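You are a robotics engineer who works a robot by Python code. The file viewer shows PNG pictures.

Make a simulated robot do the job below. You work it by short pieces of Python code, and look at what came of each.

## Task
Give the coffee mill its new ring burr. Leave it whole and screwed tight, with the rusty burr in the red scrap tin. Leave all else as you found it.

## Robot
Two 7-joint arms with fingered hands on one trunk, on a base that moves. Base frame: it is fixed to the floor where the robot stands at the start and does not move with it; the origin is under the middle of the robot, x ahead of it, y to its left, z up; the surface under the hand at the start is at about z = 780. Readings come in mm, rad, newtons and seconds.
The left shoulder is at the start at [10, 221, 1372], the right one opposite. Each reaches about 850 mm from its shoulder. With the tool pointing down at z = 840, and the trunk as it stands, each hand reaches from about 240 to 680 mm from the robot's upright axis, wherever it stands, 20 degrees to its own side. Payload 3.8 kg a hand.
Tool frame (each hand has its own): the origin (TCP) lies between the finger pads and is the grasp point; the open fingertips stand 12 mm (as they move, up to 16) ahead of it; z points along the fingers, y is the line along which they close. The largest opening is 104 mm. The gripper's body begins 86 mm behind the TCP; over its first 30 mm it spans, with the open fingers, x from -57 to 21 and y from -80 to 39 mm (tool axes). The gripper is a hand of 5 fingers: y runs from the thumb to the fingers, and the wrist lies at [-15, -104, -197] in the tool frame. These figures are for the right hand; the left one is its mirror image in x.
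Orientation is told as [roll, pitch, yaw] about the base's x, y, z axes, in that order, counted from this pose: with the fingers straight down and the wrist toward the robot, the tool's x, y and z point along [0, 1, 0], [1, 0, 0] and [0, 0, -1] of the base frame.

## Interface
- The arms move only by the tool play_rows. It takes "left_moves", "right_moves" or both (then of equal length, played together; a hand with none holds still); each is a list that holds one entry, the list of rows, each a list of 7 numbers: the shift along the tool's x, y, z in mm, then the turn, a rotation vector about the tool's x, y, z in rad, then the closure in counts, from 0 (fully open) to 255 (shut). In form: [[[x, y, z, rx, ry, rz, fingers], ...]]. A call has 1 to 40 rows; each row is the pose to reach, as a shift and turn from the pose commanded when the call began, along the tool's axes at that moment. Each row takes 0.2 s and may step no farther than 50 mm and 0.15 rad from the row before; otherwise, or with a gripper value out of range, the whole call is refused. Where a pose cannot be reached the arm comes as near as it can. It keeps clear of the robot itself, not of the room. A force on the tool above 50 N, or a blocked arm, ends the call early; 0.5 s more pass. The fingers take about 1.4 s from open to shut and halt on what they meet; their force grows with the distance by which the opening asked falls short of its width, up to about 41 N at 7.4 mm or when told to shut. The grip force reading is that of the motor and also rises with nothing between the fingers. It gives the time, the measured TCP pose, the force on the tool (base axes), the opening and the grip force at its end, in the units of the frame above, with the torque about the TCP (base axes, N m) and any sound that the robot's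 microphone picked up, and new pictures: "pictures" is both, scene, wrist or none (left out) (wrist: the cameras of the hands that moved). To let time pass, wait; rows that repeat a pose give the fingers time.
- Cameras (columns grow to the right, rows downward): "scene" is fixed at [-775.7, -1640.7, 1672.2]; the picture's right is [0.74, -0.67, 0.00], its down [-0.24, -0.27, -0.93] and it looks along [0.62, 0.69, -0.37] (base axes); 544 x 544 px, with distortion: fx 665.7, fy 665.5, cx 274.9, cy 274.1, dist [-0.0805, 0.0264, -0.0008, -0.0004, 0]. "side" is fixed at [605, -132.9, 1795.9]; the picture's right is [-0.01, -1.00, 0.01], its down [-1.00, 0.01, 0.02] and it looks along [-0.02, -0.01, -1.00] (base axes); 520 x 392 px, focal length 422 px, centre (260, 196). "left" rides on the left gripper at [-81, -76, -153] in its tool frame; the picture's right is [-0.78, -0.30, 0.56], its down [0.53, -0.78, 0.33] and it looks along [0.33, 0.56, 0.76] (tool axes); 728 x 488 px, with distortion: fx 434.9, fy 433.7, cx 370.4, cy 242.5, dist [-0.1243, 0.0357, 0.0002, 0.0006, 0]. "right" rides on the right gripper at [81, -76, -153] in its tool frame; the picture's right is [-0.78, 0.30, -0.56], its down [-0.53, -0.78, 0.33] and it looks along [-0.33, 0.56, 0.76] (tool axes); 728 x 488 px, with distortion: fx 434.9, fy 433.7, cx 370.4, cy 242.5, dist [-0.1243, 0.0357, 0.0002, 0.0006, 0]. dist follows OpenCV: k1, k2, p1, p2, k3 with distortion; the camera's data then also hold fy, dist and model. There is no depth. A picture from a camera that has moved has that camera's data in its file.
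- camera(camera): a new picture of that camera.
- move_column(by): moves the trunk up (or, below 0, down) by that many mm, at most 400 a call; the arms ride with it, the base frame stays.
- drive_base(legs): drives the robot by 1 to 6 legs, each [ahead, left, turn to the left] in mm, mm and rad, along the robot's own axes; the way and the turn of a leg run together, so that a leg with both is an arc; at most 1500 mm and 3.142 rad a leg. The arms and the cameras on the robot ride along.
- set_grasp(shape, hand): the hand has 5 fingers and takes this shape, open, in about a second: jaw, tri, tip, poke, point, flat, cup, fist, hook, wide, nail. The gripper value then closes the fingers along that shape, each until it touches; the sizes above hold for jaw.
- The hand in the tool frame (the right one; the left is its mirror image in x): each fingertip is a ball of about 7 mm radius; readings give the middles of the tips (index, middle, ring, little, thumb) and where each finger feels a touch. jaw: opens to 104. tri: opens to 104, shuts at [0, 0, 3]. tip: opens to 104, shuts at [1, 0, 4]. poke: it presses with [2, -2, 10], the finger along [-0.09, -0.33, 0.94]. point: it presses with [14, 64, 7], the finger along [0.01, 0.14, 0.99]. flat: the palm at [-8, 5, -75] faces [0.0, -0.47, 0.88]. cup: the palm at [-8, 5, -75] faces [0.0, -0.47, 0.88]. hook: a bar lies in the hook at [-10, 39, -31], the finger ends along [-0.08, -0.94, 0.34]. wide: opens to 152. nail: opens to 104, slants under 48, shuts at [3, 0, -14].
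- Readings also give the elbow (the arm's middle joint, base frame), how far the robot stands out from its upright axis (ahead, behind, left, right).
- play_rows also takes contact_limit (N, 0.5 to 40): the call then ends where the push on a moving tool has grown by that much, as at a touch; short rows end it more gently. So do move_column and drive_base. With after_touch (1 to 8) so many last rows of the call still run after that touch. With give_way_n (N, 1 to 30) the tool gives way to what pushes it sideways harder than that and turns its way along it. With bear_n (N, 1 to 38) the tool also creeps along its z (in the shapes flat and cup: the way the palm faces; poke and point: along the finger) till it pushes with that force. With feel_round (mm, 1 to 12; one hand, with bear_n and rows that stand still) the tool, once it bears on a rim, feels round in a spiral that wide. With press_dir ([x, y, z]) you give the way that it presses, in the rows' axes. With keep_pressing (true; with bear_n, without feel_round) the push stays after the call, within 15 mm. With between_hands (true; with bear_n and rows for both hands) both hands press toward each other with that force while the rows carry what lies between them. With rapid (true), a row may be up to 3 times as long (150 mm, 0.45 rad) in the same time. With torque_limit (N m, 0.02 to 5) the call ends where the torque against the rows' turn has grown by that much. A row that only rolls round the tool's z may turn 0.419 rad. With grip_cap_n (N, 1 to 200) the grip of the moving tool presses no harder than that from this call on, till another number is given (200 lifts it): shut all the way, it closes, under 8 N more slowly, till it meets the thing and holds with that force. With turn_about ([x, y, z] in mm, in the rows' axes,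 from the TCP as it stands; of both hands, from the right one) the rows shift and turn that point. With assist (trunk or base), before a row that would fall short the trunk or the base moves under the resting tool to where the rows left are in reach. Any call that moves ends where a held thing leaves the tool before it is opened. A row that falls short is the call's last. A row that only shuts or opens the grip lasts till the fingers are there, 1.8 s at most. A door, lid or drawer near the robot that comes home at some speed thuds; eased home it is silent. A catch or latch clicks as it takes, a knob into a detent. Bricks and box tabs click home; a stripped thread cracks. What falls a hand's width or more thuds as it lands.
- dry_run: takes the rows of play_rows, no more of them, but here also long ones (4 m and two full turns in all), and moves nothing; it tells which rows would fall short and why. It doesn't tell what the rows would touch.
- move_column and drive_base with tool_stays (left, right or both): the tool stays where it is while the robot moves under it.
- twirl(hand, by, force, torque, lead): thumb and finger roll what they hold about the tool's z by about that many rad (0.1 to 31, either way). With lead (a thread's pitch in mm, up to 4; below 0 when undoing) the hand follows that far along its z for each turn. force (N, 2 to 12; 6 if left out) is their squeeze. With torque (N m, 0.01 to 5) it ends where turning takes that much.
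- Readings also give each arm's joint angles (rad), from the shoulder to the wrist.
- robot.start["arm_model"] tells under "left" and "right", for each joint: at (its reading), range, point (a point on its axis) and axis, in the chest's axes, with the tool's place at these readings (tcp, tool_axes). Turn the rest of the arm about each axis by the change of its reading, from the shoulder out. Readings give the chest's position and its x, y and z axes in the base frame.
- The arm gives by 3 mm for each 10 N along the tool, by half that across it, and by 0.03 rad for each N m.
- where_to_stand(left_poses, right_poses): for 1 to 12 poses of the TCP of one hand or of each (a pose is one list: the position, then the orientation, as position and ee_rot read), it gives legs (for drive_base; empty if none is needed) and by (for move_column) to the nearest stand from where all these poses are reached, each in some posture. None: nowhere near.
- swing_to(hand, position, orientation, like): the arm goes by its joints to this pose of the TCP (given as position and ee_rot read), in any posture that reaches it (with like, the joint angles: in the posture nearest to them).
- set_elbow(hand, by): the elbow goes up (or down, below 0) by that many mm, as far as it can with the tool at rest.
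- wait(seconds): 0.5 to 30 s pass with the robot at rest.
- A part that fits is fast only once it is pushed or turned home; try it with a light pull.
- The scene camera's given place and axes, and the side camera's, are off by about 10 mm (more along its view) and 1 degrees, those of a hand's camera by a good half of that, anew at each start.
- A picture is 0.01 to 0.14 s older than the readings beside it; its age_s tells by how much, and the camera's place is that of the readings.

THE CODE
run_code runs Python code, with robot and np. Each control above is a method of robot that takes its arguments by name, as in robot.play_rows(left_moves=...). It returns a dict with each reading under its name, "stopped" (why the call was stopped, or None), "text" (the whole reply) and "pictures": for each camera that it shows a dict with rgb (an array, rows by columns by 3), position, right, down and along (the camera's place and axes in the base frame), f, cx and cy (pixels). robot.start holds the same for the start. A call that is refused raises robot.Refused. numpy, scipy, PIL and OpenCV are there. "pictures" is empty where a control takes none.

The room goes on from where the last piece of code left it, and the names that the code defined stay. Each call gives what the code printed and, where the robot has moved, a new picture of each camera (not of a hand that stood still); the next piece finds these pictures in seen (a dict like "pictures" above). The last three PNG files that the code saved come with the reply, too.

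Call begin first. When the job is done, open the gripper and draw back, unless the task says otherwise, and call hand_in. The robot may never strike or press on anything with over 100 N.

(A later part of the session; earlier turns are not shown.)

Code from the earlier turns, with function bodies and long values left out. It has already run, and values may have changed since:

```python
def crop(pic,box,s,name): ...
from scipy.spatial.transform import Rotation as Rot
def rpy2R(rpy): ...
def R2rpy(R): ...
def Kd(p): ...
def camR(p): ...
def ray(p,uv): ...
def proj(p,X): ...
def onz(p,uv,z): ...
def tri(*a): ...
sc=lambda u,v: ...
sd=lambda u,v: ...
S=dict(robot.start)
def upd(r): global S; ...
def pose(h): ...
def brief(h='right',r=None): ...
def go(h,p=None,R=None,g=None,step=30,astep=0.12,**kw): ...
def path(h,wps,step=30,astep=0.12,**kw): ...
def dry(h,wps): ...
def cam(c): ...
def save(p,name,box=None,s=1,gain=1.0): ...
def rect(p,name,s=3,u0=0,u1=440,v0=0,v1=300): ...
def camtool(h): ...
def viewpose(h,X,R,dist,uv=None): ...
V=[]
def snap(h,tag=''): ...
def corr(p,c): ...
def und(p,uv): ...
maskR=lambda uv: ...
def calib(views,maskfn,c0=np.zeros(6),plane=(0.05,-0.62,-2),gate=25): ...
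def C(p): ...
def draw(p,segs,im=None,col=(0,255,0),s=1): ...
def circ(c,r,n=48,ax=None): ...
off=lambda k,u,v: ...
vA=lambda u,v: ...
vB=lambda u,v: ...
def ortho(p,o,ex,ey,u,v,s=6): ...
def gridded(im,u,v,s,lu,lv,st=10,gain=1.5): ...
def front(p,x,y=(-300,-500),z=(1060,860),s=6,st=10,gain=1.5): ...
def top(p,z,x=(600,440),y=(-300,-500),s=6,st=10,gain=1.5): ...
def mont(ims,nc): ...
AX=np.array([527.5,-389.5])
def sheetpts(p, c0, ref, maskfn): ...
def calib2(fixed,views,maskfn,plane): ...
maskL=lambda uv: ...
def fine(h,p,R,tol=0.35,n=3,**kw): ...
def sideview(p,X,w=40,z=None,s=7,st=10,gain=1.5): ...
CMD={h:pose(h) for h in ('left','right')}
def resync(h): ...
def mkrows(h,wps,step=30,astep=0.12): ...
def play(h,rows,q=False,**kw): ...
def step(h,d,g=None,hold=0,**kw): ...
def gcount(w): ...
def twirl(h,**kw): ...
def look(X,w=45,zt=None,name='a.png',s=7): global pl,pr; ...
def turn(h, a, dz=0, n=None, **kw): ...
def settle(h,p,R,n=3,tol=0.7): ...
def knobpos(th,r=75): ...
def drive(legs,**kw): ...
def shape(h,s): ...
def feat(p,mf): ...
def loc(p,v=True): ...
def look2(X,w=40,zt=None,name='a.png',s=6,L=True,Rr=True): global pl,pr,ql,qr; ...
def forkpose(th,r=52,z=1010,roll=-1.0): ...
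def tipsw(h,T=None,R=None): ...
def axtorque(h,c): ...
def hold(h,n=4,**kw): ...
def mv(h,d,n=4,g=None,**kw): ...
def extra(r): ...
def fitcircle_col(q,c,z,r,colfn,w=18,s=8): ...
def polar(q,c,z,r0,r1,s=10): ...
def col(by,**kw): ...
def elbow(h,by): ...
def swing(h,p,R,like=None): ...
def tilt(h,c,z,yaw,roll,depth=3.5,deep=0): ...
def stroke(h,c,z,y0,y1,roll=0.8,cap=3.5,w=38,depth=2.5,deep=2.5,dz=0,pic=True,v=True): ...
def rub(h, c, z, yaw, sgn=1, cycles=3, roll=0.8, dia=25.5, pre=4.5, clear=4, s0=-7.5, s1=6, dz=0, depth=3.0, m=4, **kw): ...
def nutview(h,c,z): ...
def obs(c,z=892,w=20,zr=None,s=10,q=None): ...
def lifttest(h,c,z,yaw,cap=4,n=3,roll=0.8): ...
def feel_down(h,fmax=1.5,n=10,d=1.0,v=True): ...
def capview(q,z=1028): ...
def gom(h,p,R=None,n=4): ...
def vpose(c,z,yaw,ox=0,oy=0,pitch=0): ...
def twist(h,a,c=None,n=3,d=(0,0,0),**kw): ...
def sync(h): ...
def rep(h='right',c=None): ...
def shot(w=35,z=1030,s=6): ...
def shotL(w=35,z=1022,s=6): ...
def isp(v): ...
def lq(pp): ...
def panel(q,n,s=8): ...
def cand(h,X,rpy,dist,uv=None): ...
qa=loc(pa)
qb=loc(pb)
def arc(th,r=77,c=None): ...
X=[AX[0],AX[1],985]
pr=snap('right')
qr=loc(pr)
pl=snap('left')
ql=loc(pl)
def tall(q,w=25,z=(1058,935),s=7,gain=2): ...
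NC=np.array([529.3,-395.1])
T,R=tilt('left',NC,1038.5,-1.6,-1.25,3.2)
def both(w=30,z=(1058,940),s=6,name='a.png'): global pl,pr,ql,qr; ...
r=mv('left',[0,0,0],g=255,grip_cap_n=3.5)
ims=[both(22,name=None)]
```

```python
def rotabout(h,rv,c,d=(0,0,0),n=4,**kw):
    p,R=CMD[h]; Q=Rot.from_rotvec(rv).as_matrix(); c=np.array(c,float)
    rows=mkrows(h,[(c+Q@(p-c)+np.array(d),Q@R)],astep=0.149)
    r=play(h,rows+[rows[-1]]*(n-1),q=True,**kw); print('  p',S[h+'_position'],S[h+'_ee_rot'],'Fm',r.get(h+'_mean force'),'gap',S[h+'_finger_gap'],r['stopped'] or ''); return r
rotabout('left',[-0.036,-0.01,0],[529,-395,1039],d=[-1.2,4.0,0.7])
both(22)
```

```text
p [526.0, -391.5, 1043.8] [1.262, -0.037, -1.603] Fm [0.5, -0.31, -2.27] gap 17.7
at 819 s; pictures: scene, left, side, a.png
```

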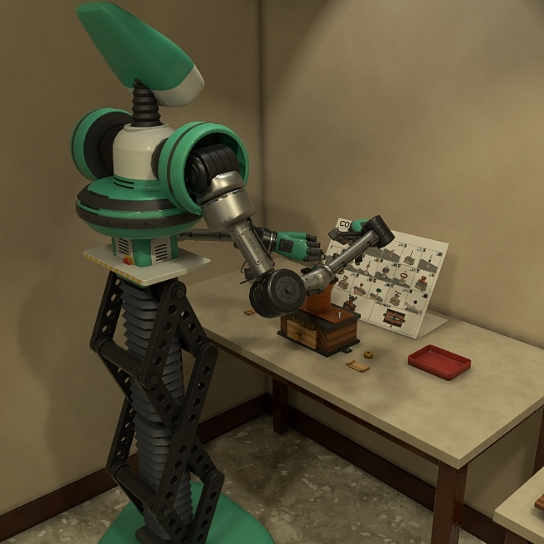

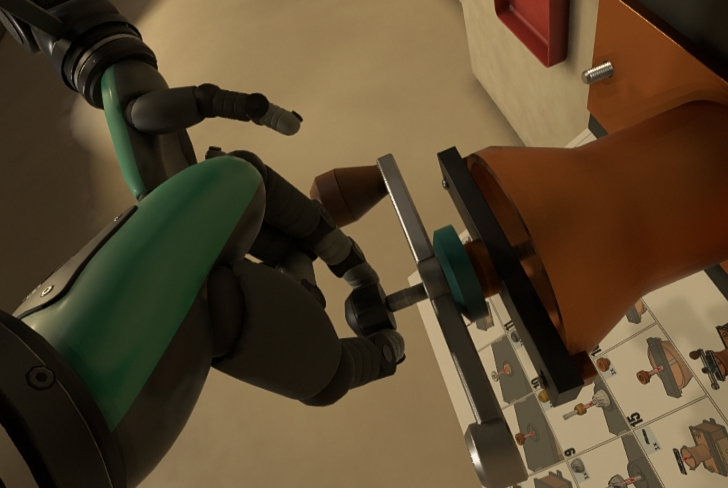

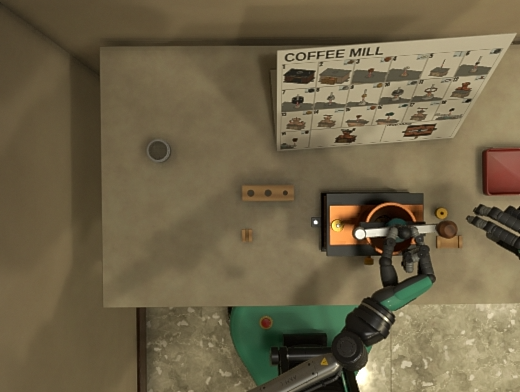

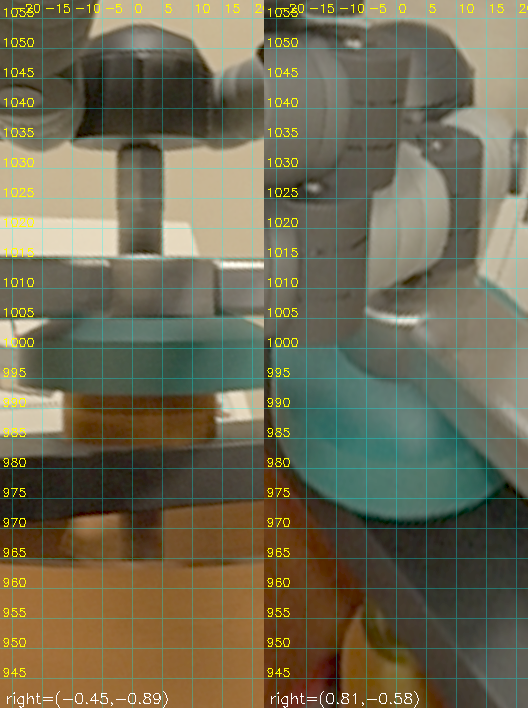

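```python
rotabout('left',[0.016,0.006,0],[528,-391,1041],d=[0,0.6,-1.0])
ims=[both(22,name=None)]
for i in range(4):
    r=mv('left',[0,0,-1.5])
    if r['left_mean force'][2]>-0.3: break
ims.append(both(22,name=None)); save(mont(ims,2),'a.png')
```

```text
p [525.5, -390.4, 1042.4] [1.255, -0.019, -1.605] Fm [0.11, -0.2, -2.19] gap 18.6 
  d [ 0.   0.  -1.5] p [525.3, -391.9, 1040.3] Fm [-0.35, -0.44, -2.13] M [-0.01, 0.01, -0.01] gap 18.8 3.6 
  d [ 0.   0.  -1.5] p [525.9, -391.0, 1038.3] Fm [-0.07, -0.6, -1.81] M [-0.05, -0.02, 0.0] gap 18.9 3.5 
  d [ 0.   0.  -1.5] p [526.6, -390.7, 1037.4] Fm [0.06, -0.73, -2.49] M [0.02, 0.03, -0.01] gap 18.9 3.9 
  d [ 0.   0.  -1.5] p [524.9, -390.4, 1035.3] Fm [0.26, -0.49, -2.25] M [-0.01, 0.0, -0.05] gap 18.9 3.2
at 823 s; pictures: scene, left, side, a.png
```

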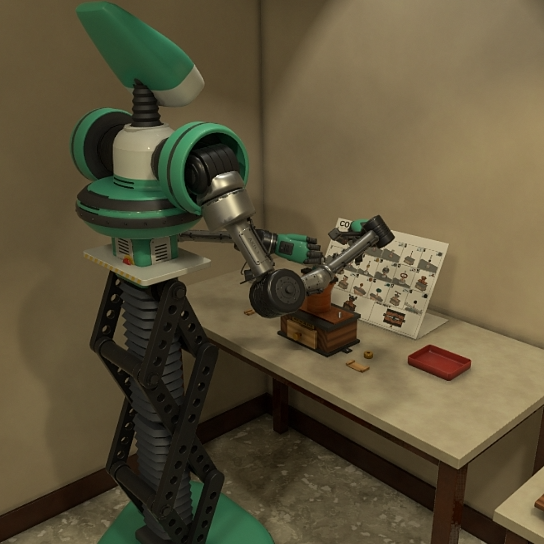

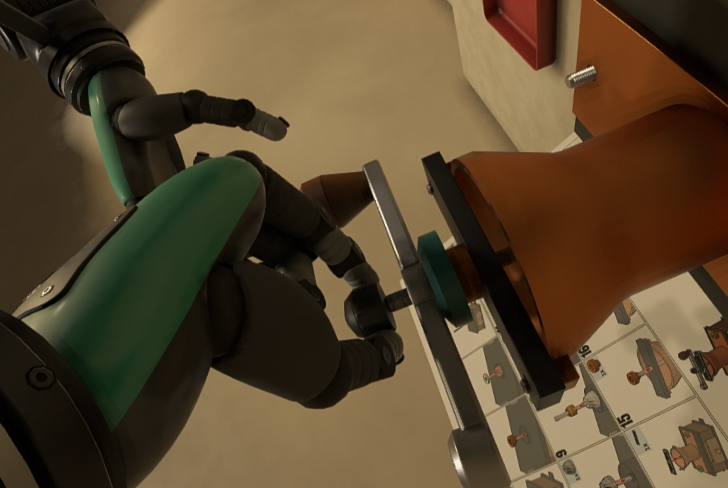

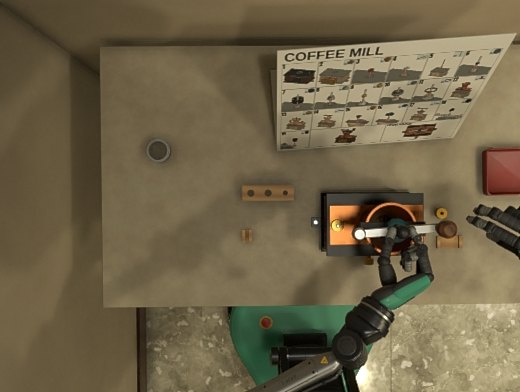

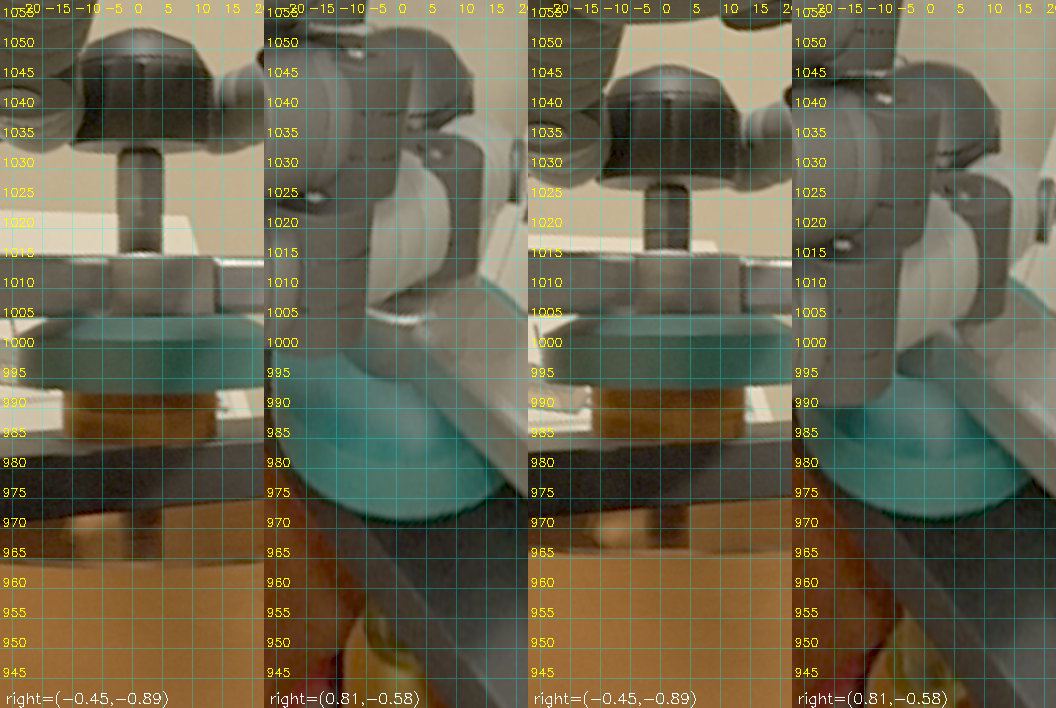

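```python
for i in range(8):
    r=mv('left',[0,0,-1.3])
    if r['left_mean force'][2]>-0.8: break
both(22)
```

```text
d [ 0.   0.  -1.3] p [526.3, -390.9, 1035.6] Fm [-0.2, -0.27, -1.84] M [0.0, -0.02, -0.02] gap 18.9 3.4 
  d [ 0.   0.  -1.3] p [525.9, -391.4, 1034.2] Fm [0.24, -0.6, -0.1] M [-0.05, 0.04, 0.01] gap 18.9 3.8
at 825 s; pictures: scene, side, a.png
```

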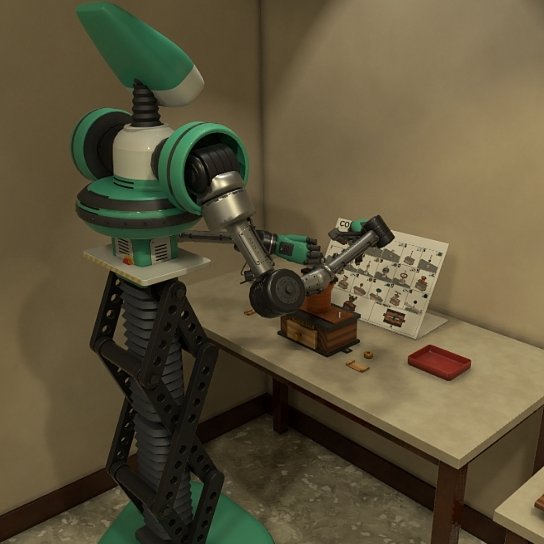

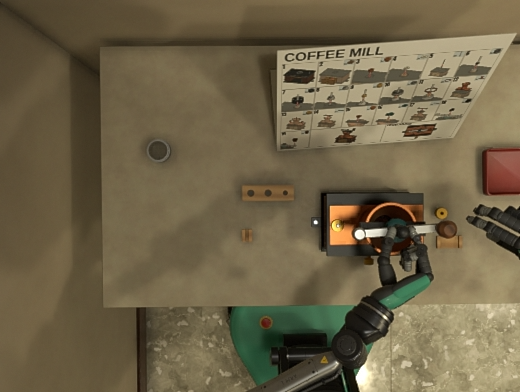

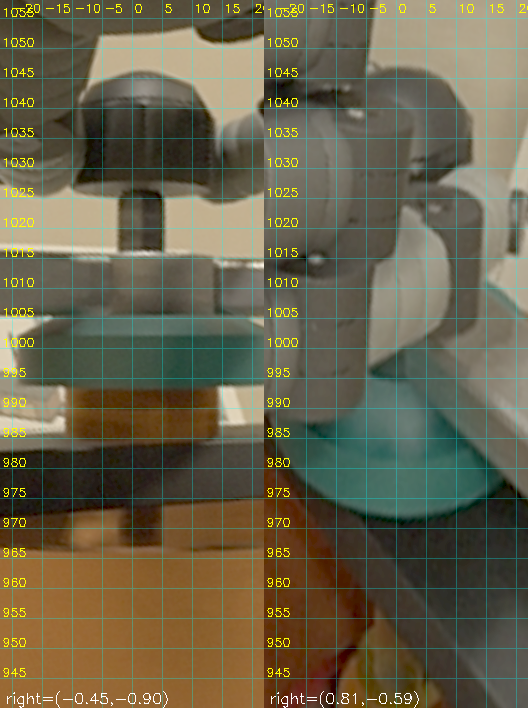

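```python
cN=[528.5,-391,1033]
for i in range(5):
    r=rotabout('left',[0,0,0.11],cN)
    if r['left_mean force'][2]<-1.2: break
both(22)
```

```text
p [526.2, -391.7, 1033.9] [1.255, -0.024, -1.494] Fm [0.79, -0.25, 0.91] gap 18.1 
  p [526.3, -391.6, 1033.9] [1.256, -0.025, -1.378] Fm [0.9, -0.56, 2.01] gap 17.7 
  p [526.2, -391.9, 1034.0] [1.256, -0.026, -1.27] Fm [0.76, 0.15, 1.49] gap 16.8 
  p [526.4, -391.8, 1033.3] [1.257, -0.026, -1.162] Fm [1.18, -0.05, 1.51] gap 16.8 
  p [526.5, -392.6, 1033.3] [1.258, -0.026, -1.049] Fm [0.94, 1.13, 1.35] gap 17.2
at 830 s; pictures: scene, left, side, a.png
```

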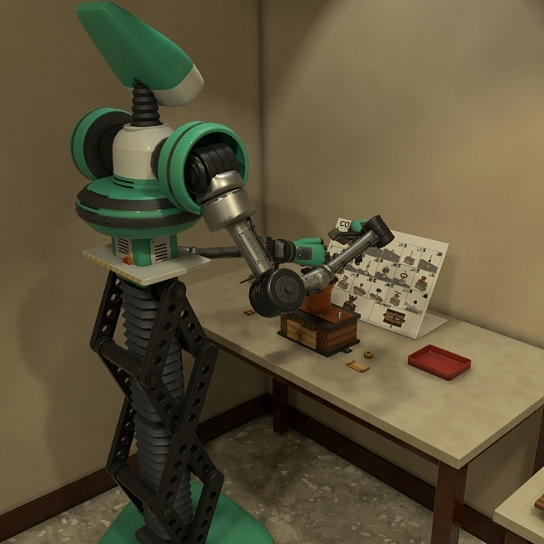

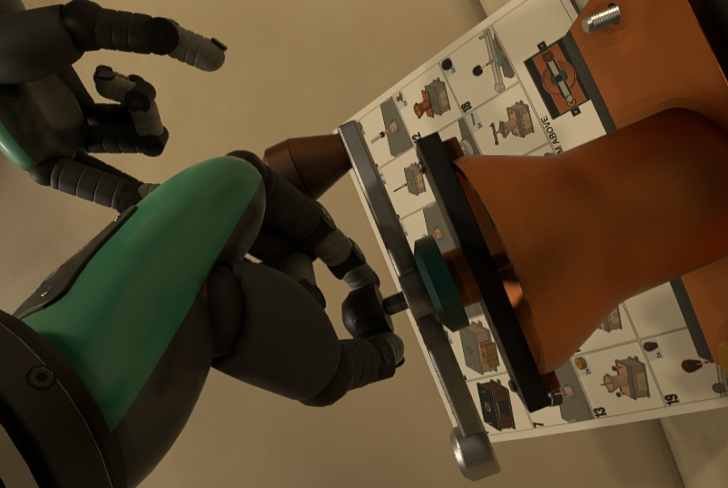

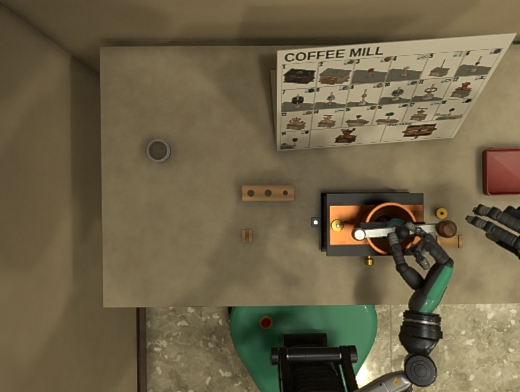

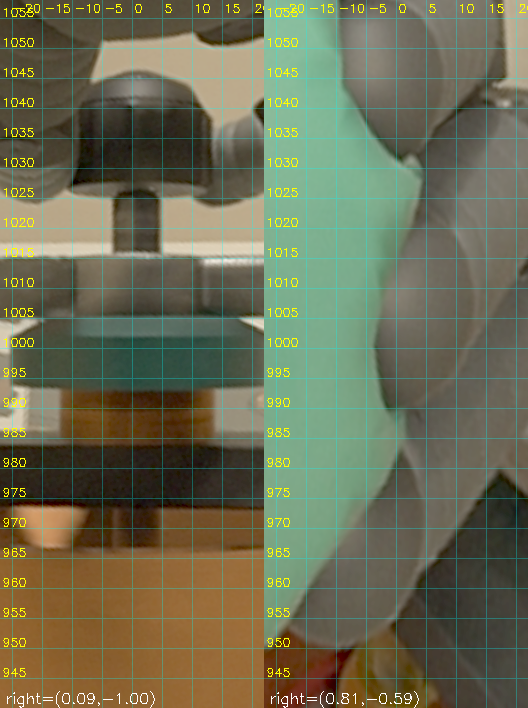

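```python
def dither_twist(h,c,a,ncyc,rad,dz=0):
    p,R=CMD[h]; c=np.array(c,float); wps=[]; n=4*ncyc
    for i in range(1,n+1):
        Q=Rot.from_rotvec([0,0,a*i/n]).as_matrix(); ph=i*np.pi/2
        wps.append((c+Q@(p-c)+[rad*np.cos(ph),rad*np.sin(ph),dz*i/n],Q@R))
    last=(c+Q@(p-c)+[0,0,dz],Q@R); wps+=[last]*4
    r=play(h,mkrows(h,wps),q=True); print('  p',S[h+'_position'],S[h+'_ee_rot'],'Fm',r.get(h+'_mean force'),'gap',S[h+'_finger_gap'],r['stopped'] or ''); return r
mv('left',[-0.5,0,0.3])
for i in range(5):
    r=dither_twist('left',[528.5,-391.3,1033],-0.22,3,1.3)
    if r['left_mean force'][2]<-1.0: break
both(22)
```

```text
d [-0.5  0.   0.3] p [526.4, -392.7, 1033.5] Fm [0.53, 0.23, 0.53] M [0.0, 0.03, -0.04] gap 14.7 3.3 
  p [525.2, -391.2, 1033.6] [1.255, -0.019, -1.268] Fm [0.32, -0.26, 0.41] gap 17.4 
  p [526.0, -390.5, 1034.2] [1.252, -0.02, -1.492] Fm [-0.59, -0.09, -1.73] gap 17.2
at 837 s; pictures: scene, left, side, a.png
```

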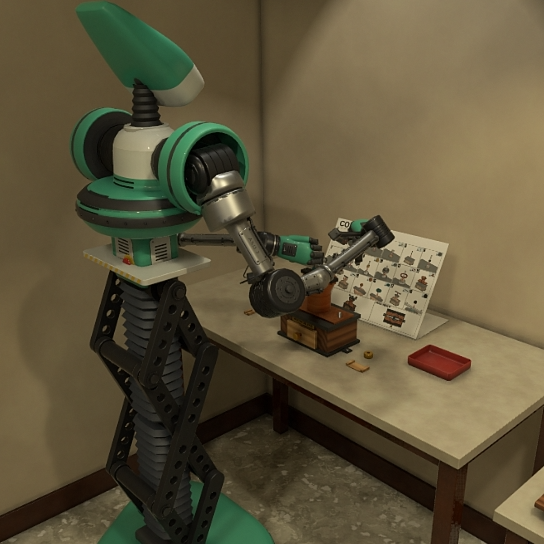

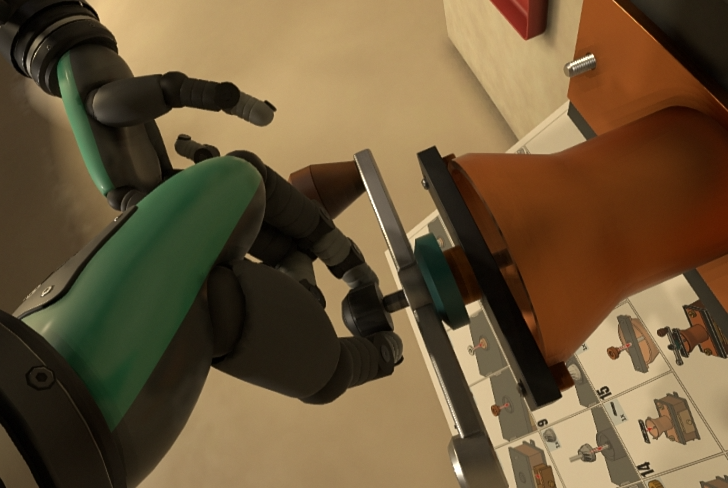

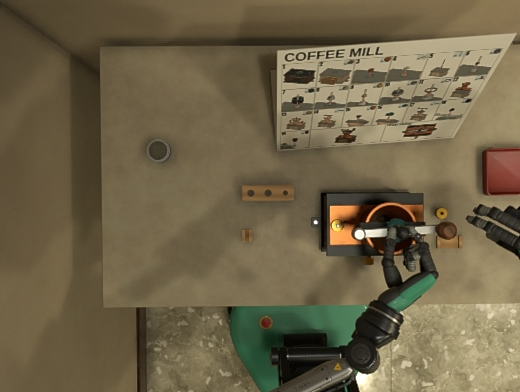

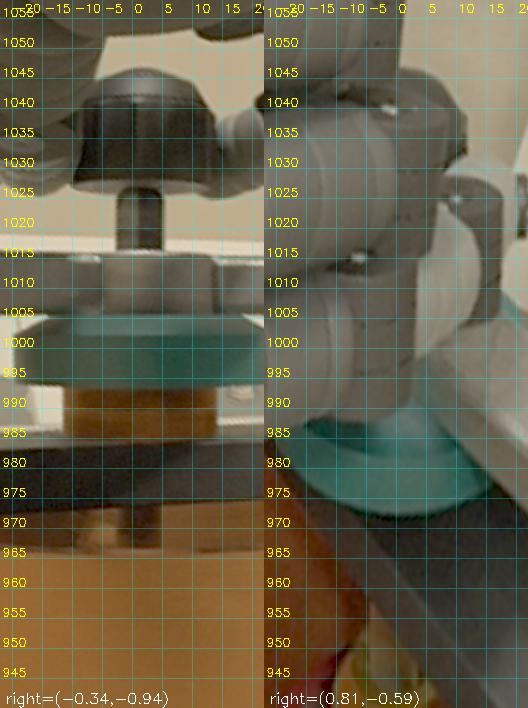

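```python
def lower_until(h,n=8,dz=-1.2,thr=-0.3):
    for i in range(n):
        r=mv(h,[0,0,dz])
        if r[h+'_mean force'][2]>thr: return True
    return False
lower_until('left',3)
while S['left_position'][2]>1031.5 and S['left_ee_rot'][2]>-2.15:
    r=dither_twist('left',[528.5,-391,1033],-0.2,3,1.2)
    if r['left_mean force'][2]<-0.3: lower_until('left',3)
both(22)
```

```text
d [ 0.   0.  -1.2] p [525.7, -391.3, 1031.9] Fm [1.45, -0.09, 0.9] M [0.01, -0.03, 0.02] gap 19.1 4.2 
  p [525.9, -390.9, 1031.6] [1.255, -0.022, -1.686] Fm [0.87, -0.55, 1.28] gap 19.4 
  p [526.1, -391.5, 1032.7] [1.256, -0.024, -1.891] Fm [1.07, -1.06, 1.17] gap 18.6 
  p [526.5, -391.1, 1032.5] [1.258, -0.02, -2.088] Fm [0.7, -0.99, 0.94] gap 18.8 
  p [525.0, -389.5, 1032.4] [1.258, -0.022, -2.287] Fm [0.18, -0.98, 0.44] gap 18.7
at 851 s; pictures: scene, left, side, a.png
```

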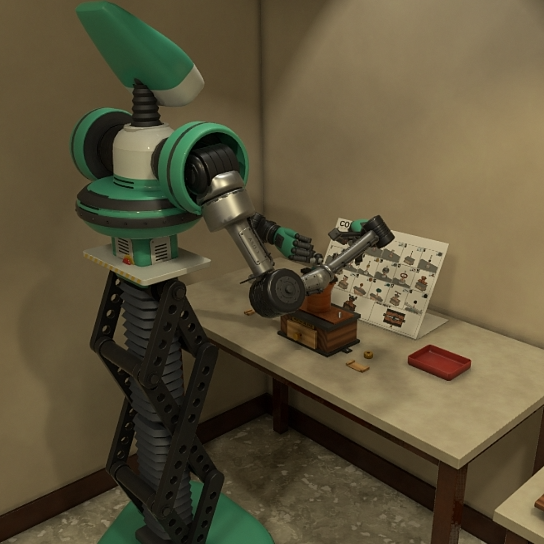

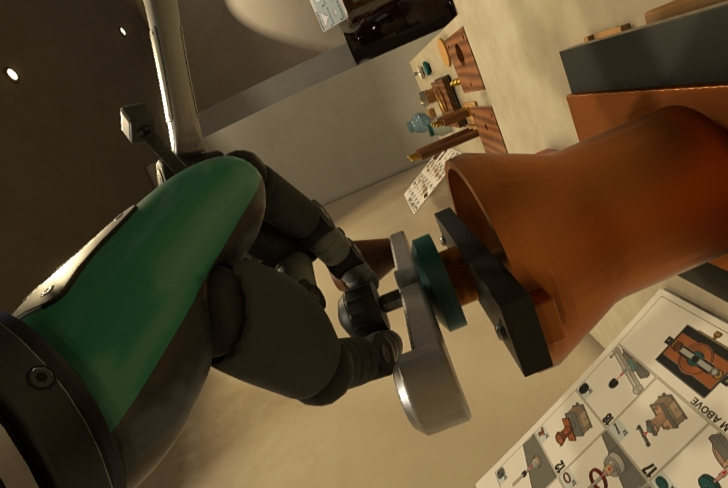

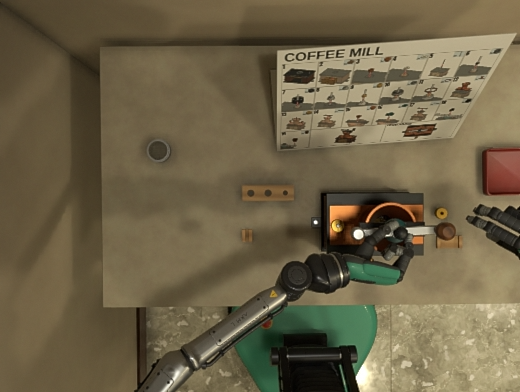

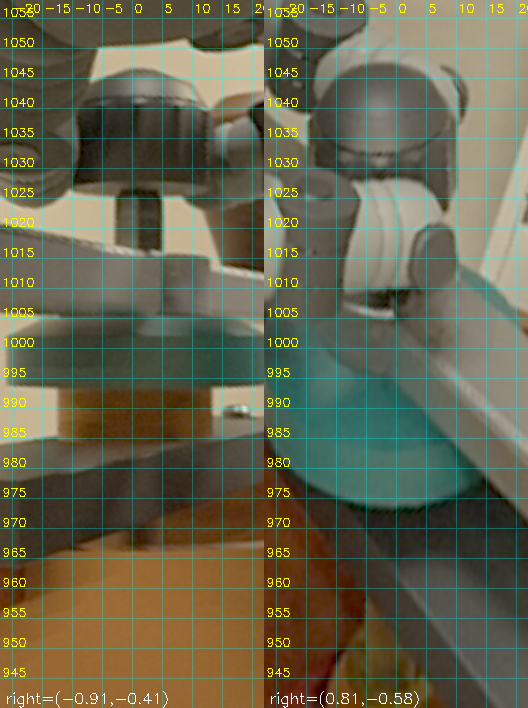

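```python
ims=[]
qs_=[qa,qb,loc(V[-1] if False else [p for p in V if p['h']=='right' and abs(p['tp'][0]-539)<3][0],False)]
for q,c in zip(qs_,[(526.5,-394),(526.5,-394),(528.5,-394.3)]):
    ims.append(top(q,1015.5,(c[0]+14,c[0]-14),(c[1]+14,c[1]-14),18,5,2.2))
save(mont(ims,3),'a.png')
Lv=[p for p in V if p['h']=='left'][-22:]
ims=[]
for p in [Lv[i] for i in (3,5,9,10,14,17,19,21)]:
    q=loc(p,False); im=ortho(q,[AX[0],AX[1]-2,0],np.cross(np.r_[AX-q['position'][:2],0]/np.linalg.norm(AX-q['position'][:2]),[0,0,1]),[0,0,-1],(-9,9),(-1036,-1012),20); ims.append(np.clip(im*2.5,0,255).astype(np.uint8)); print(R2rpy(p['tR']).round(2),p['tp'])
save(mont(ims,4),'b.png')
```

```text
[ 1.25  0.   -1.94] [ 531.1 -391.6 1021.9]
[ 1.25  0.   -1.44] [ 533.  -390.7 1027. ]
[ 0.7  -0.   -1.75] [ 519.9 -345.5 1097.6]
[ 0.71 -0.   -0.9 ] [ 490.3 -366.6 1098.6]
[ 1.25 -0.   -1.59] [ 526.  -395.3 1041.7]
[ 1.26 -0.02 -1.6 ] [ 524.9 -390.4 1035.3]
[ 1.26 -0.03 -1.05] [ 526.5 -392.6 1033.3]
[ 1.26 -0.02 -2.29] [ 525.  -389.5 1032.4]
at 851 s; pictures: a.png, b.png
```

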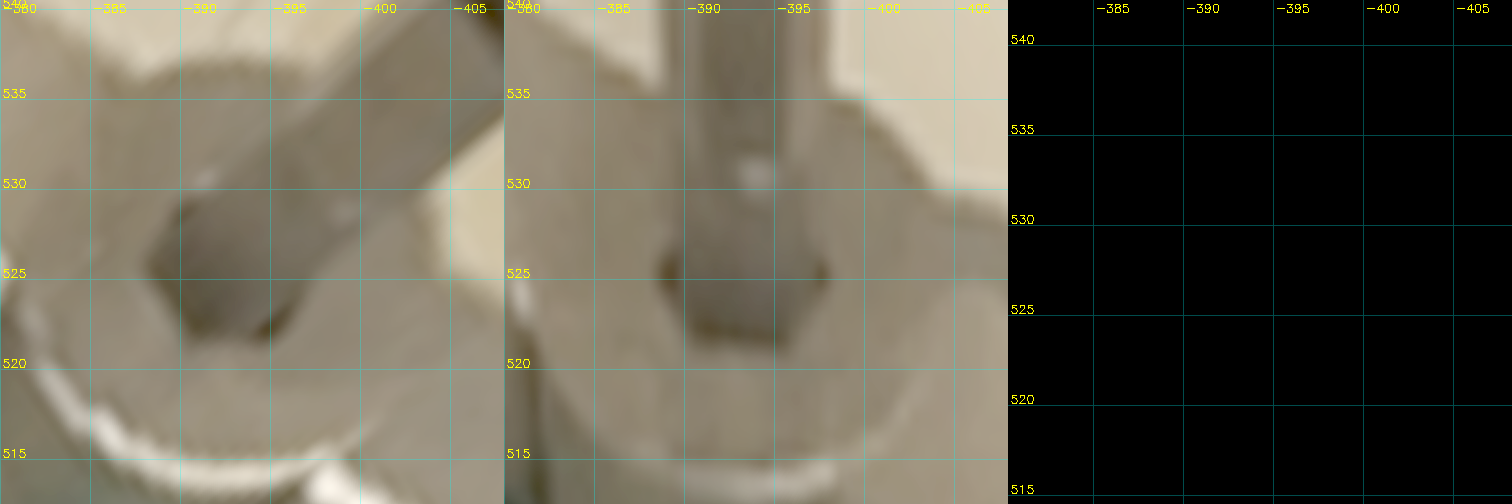

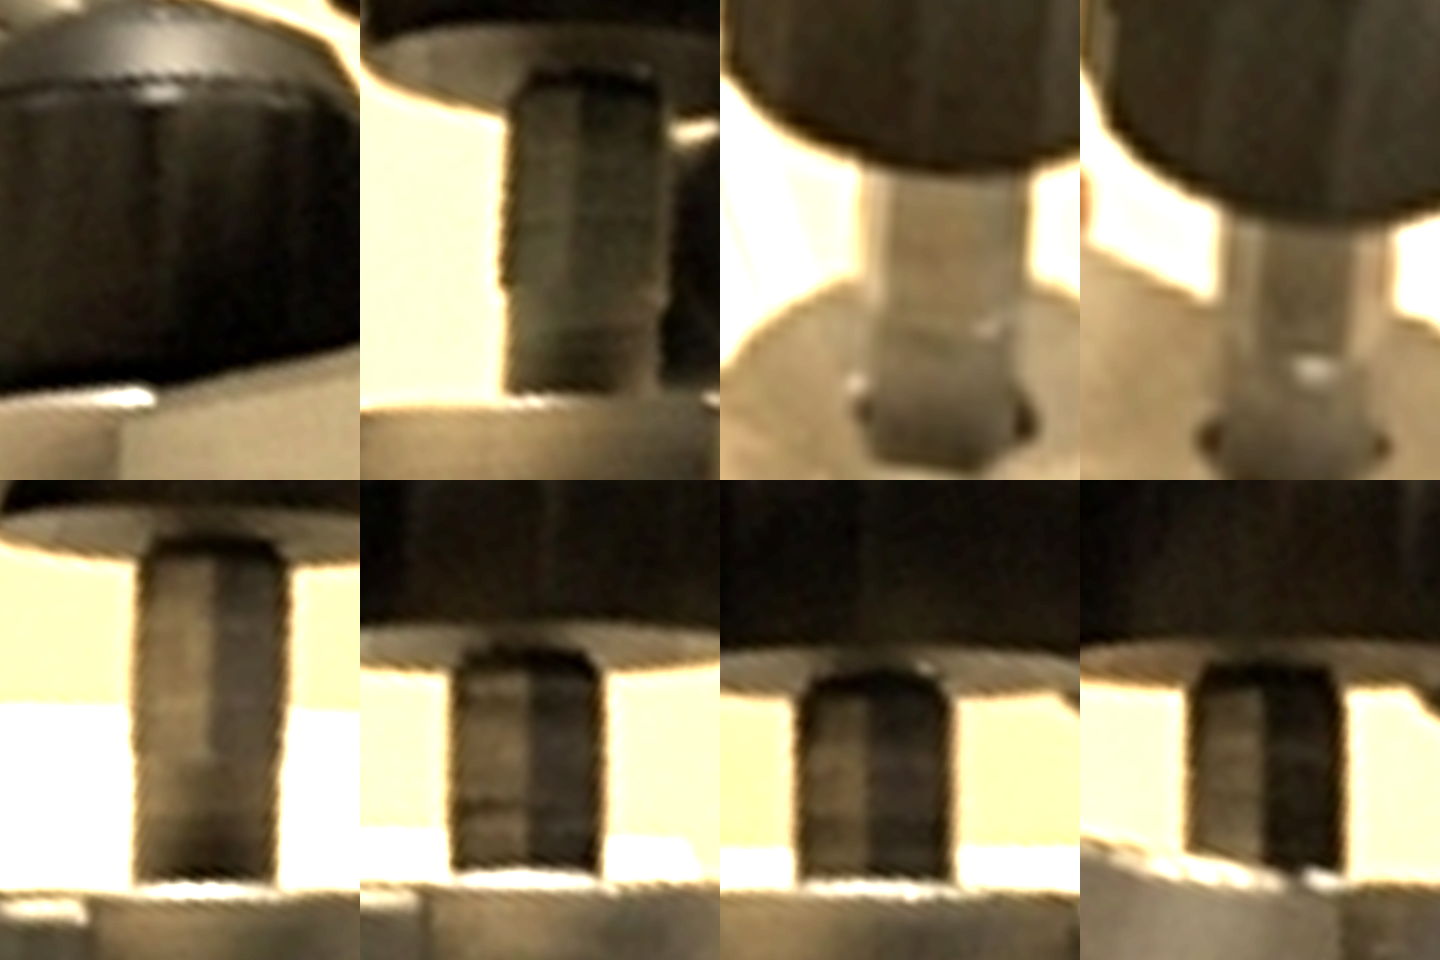

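```python
def spiral(h,r0,r1,n=32,per=7,dz=0,hold=4,**kw):
    p,R=CMD[h]; wps=[]
    for i in range(n):
        rr=r0+(r1-r0)*i/(n-1); ph=i*2*np.pi/per
        wps.append((p+[rr*np.cos(ph),rr*np.sin(ph),dz*i/(n-1)],R))
    wps+=[(p+[0,0,dz],R)]*hold
    r=play(h,mkrows(h,wps),q=True,**kw); print('  p',S[h+'_position'],S[h+'_ee_rot'],'Fm',r.get(h+'_mean force'),'gap',S[h+'_finger_gap'],r['stopped'] or ''); return r
rotabout('left',[0,0,0.115],[527.5,-391.5,1033],d=[0,0.5,-0.3])
r=spiral('left',1.6,0,24)
lower_until('left',3)
both(22)
```

```text
p [524.9, -389.6, 1032.2] [1.257, -0.025, -2.179] Fm [1.37, -1.02, 0.44] gap 18.2 
  p [524.7, -389.3, 1032.0] [1.257, -0.023, -2.179] Fm [1.18, -0.35, 1.31] gap 15.7 
  d [ 0.   0.  -1.2] p [525.9, -389.2, 1031.4] Fm [0.36, -0.17, 2.31] M [0.03, -0.04, -0.02] gap 15.7 3.4
at 859 s; pictures: scene, left, side, a.png
```

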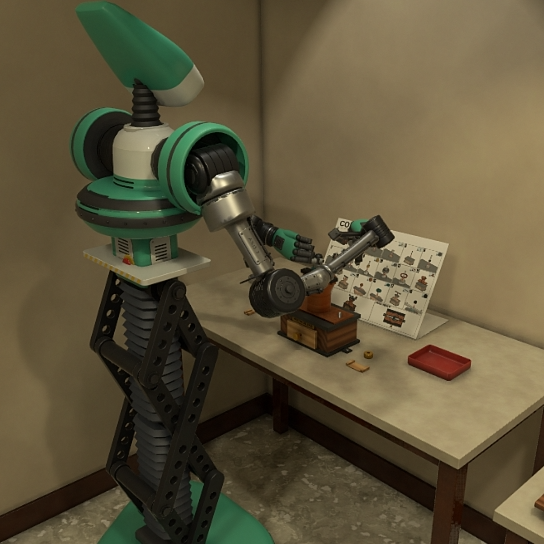

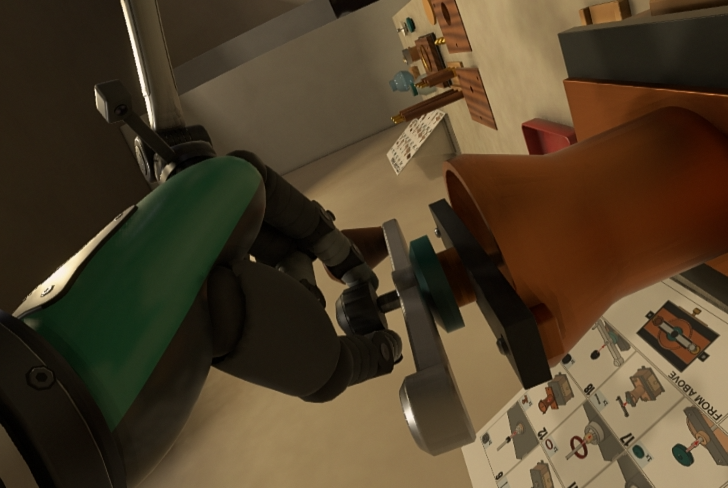

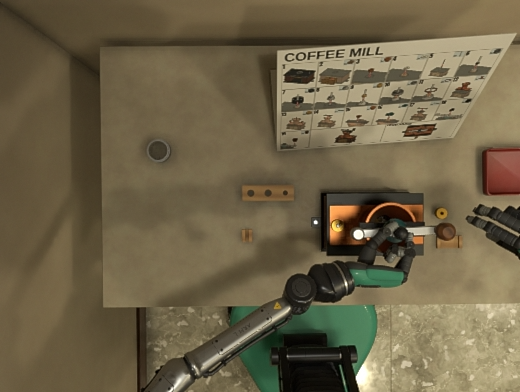

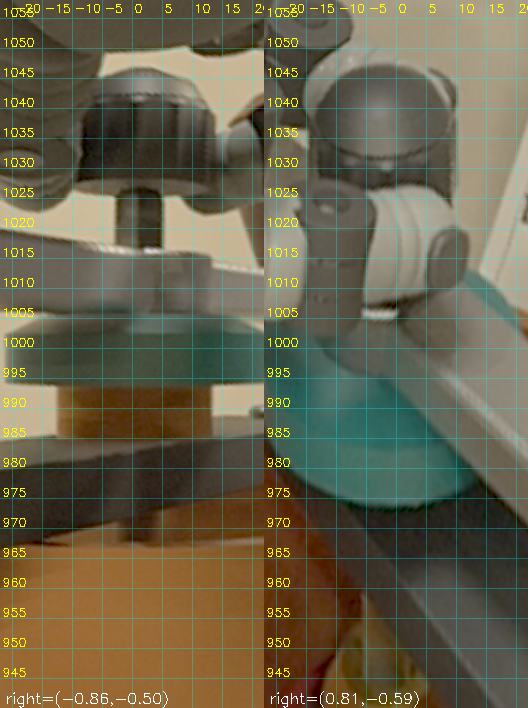

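```python
def peck(h='left',up=3.5,r0=1.6,d=(0,0),a=0):
    if a: rotabout(h,[0,0,a],[527.5,-390,1033],d=[d[0],d[1],up],n=1)
    else: step(h,[d[0],d[1],up],q=True)
    spiral(h,r0,0,14,per=6,hold=3)
    step(h,[0,0,-up/2],q=True)
    r=mv(h,[0,0,-up/2]); return r[h+'_mean force'][2]
mv('left',[0,0,1.0])
for i in range(4):
    f=peck(d=(1.0,-0.5) if i==0 else (0,0))
    if f<-0.8:
        if not lower_until('left',3): break
both(22)
```

```text
d [0. 0. 1.] p [527.3, -388.5, 1032.9] Fm [0.72, -0.02, 0.99] M [0.02, 0.0, 0.04] gap 15.7 3.6 
  p [526.5, -389.6, 1035.7] [1.257, -0.025, -2.179] Fm [0.12, -0.17, -1.99] gap 14.4 
  d [ 0.    0.   -1.75] p [526.4, -389.9, 1033.0] Fm [0.74, -0.09, 0.37] M [-0.05, 0.05, 0.04] gap 14.3 3.4 
  p [526.0, -390.9, 1035.4] [1.257, -0.025, -2.179] Fm [-0.02, 0.21, -2.53] gap 13.8 
  d [ 0.    0.   -1.75] p [526.5, -390.7, 1033.2] Fm [0.37, -0.48, -2.29] M [0.01, 0.0, 0.0] gap 15.6 3.9 
  d [ 0.   0.  -1.2] p [526.8, -390.4, 1029.9] Fm [0.83, 0.17, -2.2] M [-0.04, 0.02, -0.01] gap 15.7 3.0 
  d [ 0.   0.  -1.2] p [527.5, -390.3, 1030.3] Fm [0.53, -0.29, -2.07] M [-0.01, 0.01, -0.03] gap 15.7 3.7 
  d [ 0.   0.  -1.2] p [526.5, -391.3, 1027.7] Fm [0.57, 0.6, -2.17] M [-0.03, -0.01, 0.0] gap 15.7 3.8
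at 873 s; pictures: scene, left, side, a.png
```

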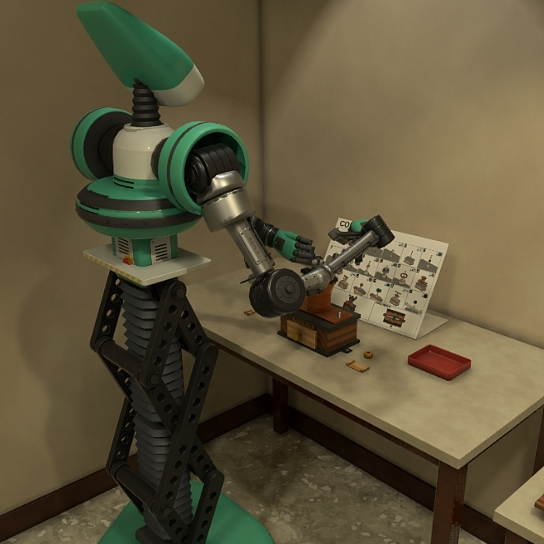

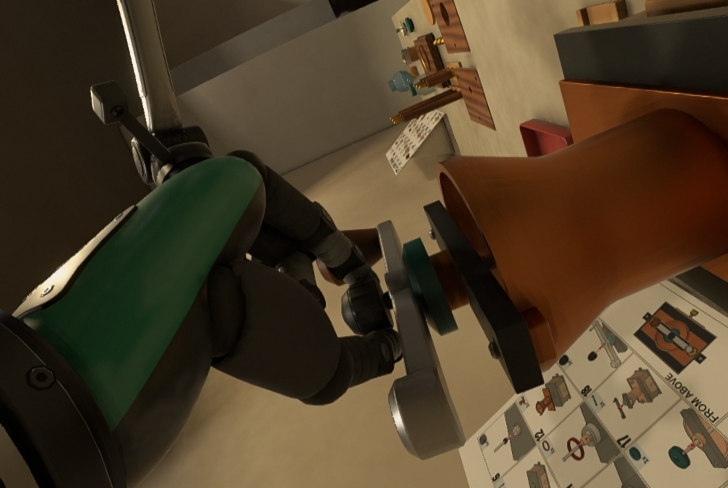

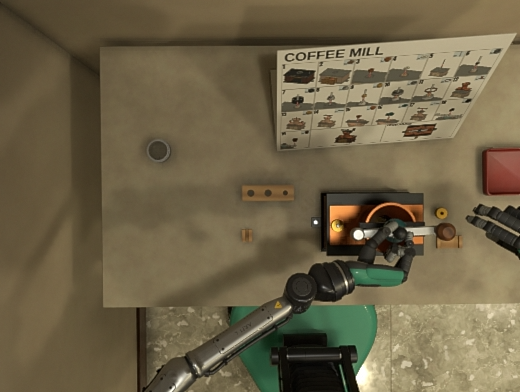

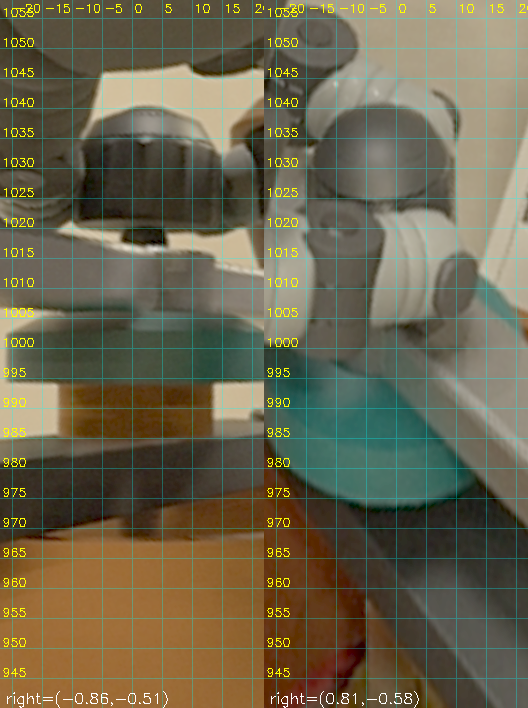

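```python
lower_until('left',4)
mv('left',[0,0,0],g=gcount(36))
both(22)
```

```text
d [ 0.   0.  -1.2] p [525.7, -390.1, 1028.1] Fm [0.9, -0.27, -2.04] M [0.0, 0.01, 0.0] gap 15.7 3.7 
  d [ 0.   0.  -1.2] p [526.1, -389.9, 1026.4] Fm [0.34, 0.11, -2.12] M [-0.01, 0.01, 0.01] gap 15.6 3.6 
  d [ 0.   0.  -1.2] p [525.8, -389.8, 1025.9] Fm [0.39, -0.57, -1.32] M [0.02, -0.02, 0.01] gap 16.0 3.7 
  d [ 0.   0.  -1.2] p [527.1, -390.9, 1025.0] Fm [0.0, -0.46, 2.17] M [0.04, 0.05, 0.02] gap 15.3 3.9 
  d [0 0 0] p [527.4, -389.9, 1023.0] Fm [0.16, -0.23, 0.37] M [0.0, 0.0, 0.0] gap 37.8 0.0
at 879 s; pictures: scene, left, side, a.png
```

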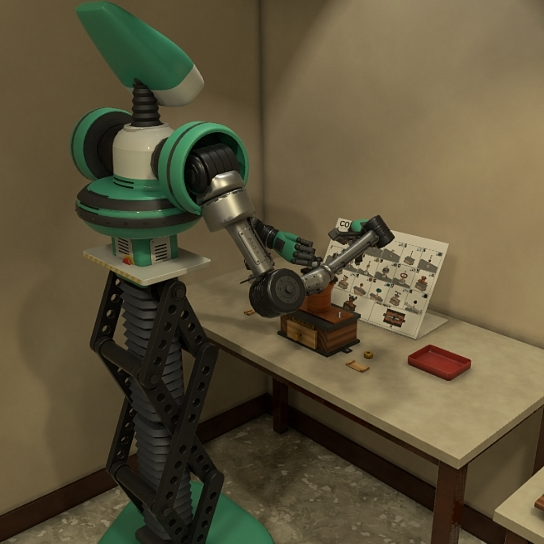

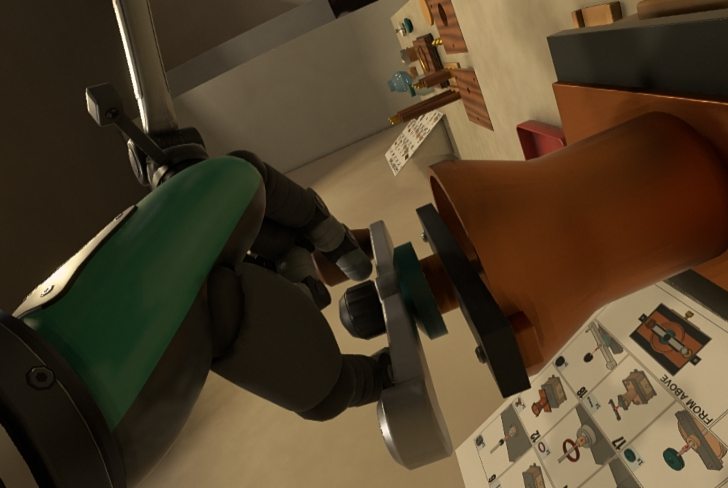

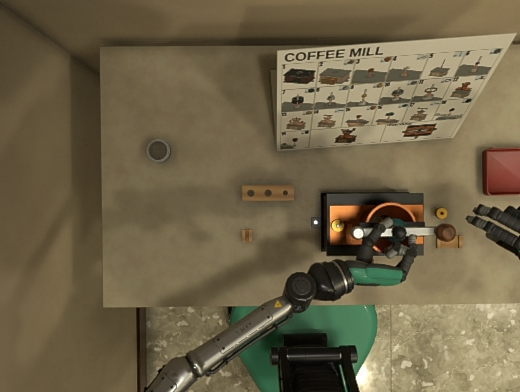

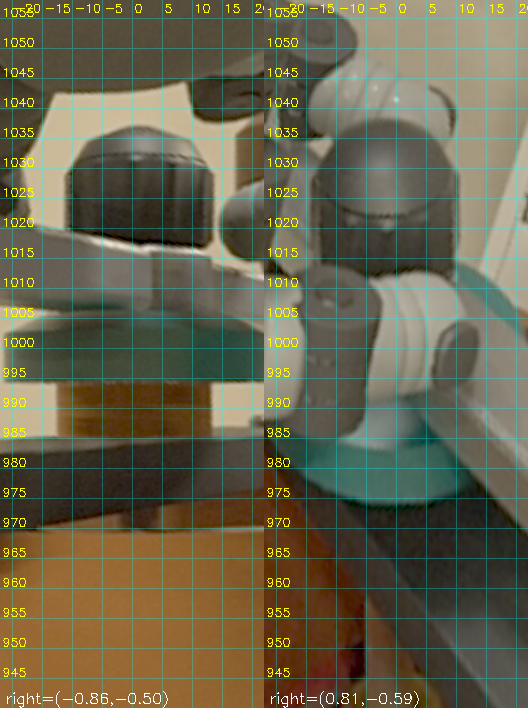

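```python
q=qr; im=top(q,1057,(560,495),(-430,-500),6); save(im,'b.png')
KN=np.array([525.5,-465.0])
T,R=tilt('right',KN,1100,0,0.4,3.5)
dry('right',[(T+[0,-15,0],R)])
```

```text
every row is in reach
right fingertips at the last pose, as now bent (base frame): [[559.0, -472.0, 1103.0], [559.0, -488.0, 1096.0], [519.0, -526.0, 1144.0], [518.0, -538.0, 1145.0], [492.0, -480.0, 1100.0]]
at 879 s; pictures: scene, side, b.png
```

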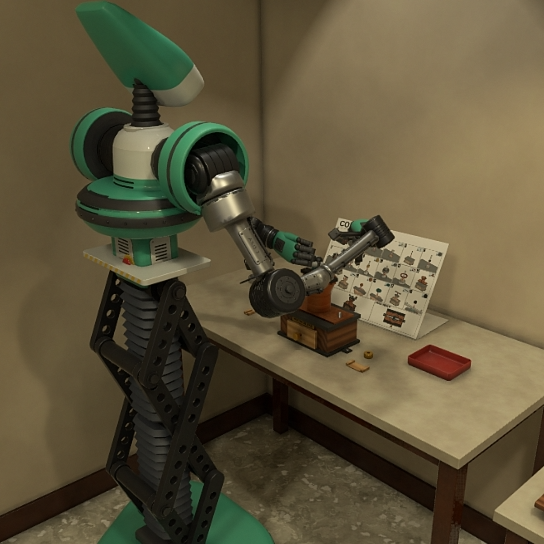

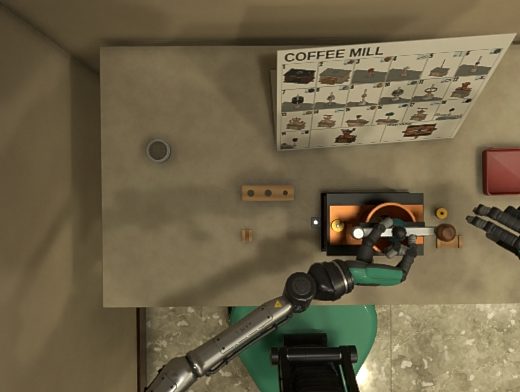

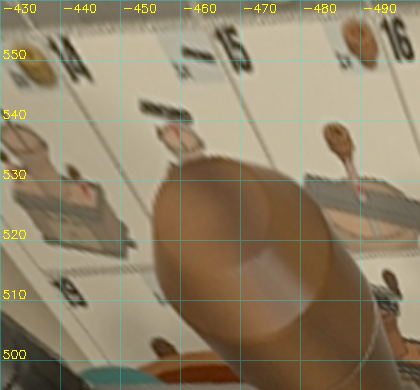

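```python
KN=np.array([524.5,-465.0])
T,R=tilt('right',KN,1100,0,0.4,3.5)
go('right',[540,-515,1105],q=True); go('right',T,R,g=gcount(46)); print(S['right_joint angles'])
T,R=tilt('right',KN,1045,0,0.4,3.5); go('right',T,R,step=12,contact_limit=4); go('right',T,R,q=True)
mv('right',[0,0,0],g=gcount(31),grip_cap_n=6); print(S['right_touch'])
pr=snap('right'); save(pr['rgb'],'r.png')
```

```text
t=881.9 right p=[525.0, -466.3, 1103.4] rot=[0.395, 0.002, -0.005] F=[0.2, -0.3, 0.6] M=[-0.02, 0.0, 0.0] gap=45.5 gf=0.1 stop=None
[0.211, 0.431, -0.11, 2.046, 0.627, -1.419, 0.503]
t=884.6 right p=[525.4, -465.9, 1047.7] rot=[0.394, 0.001, -0.002] F=[0.2, 0.2, -0.2] M=[-0.01, 0.04, 0.0] gap=45.5 gf=0.1 stop=None
  d [0 0 0] p [525.7, -466.3, 1047.8] Fm [-0.09, 0.14, 0.02] M [-0.04, 0.01, 0.0] gap 32.1 0.0 
[None, None, None, None, [-1.1, -19.2, 2.3]]
at 887 s; pictures: scene, right, side, r.png
```

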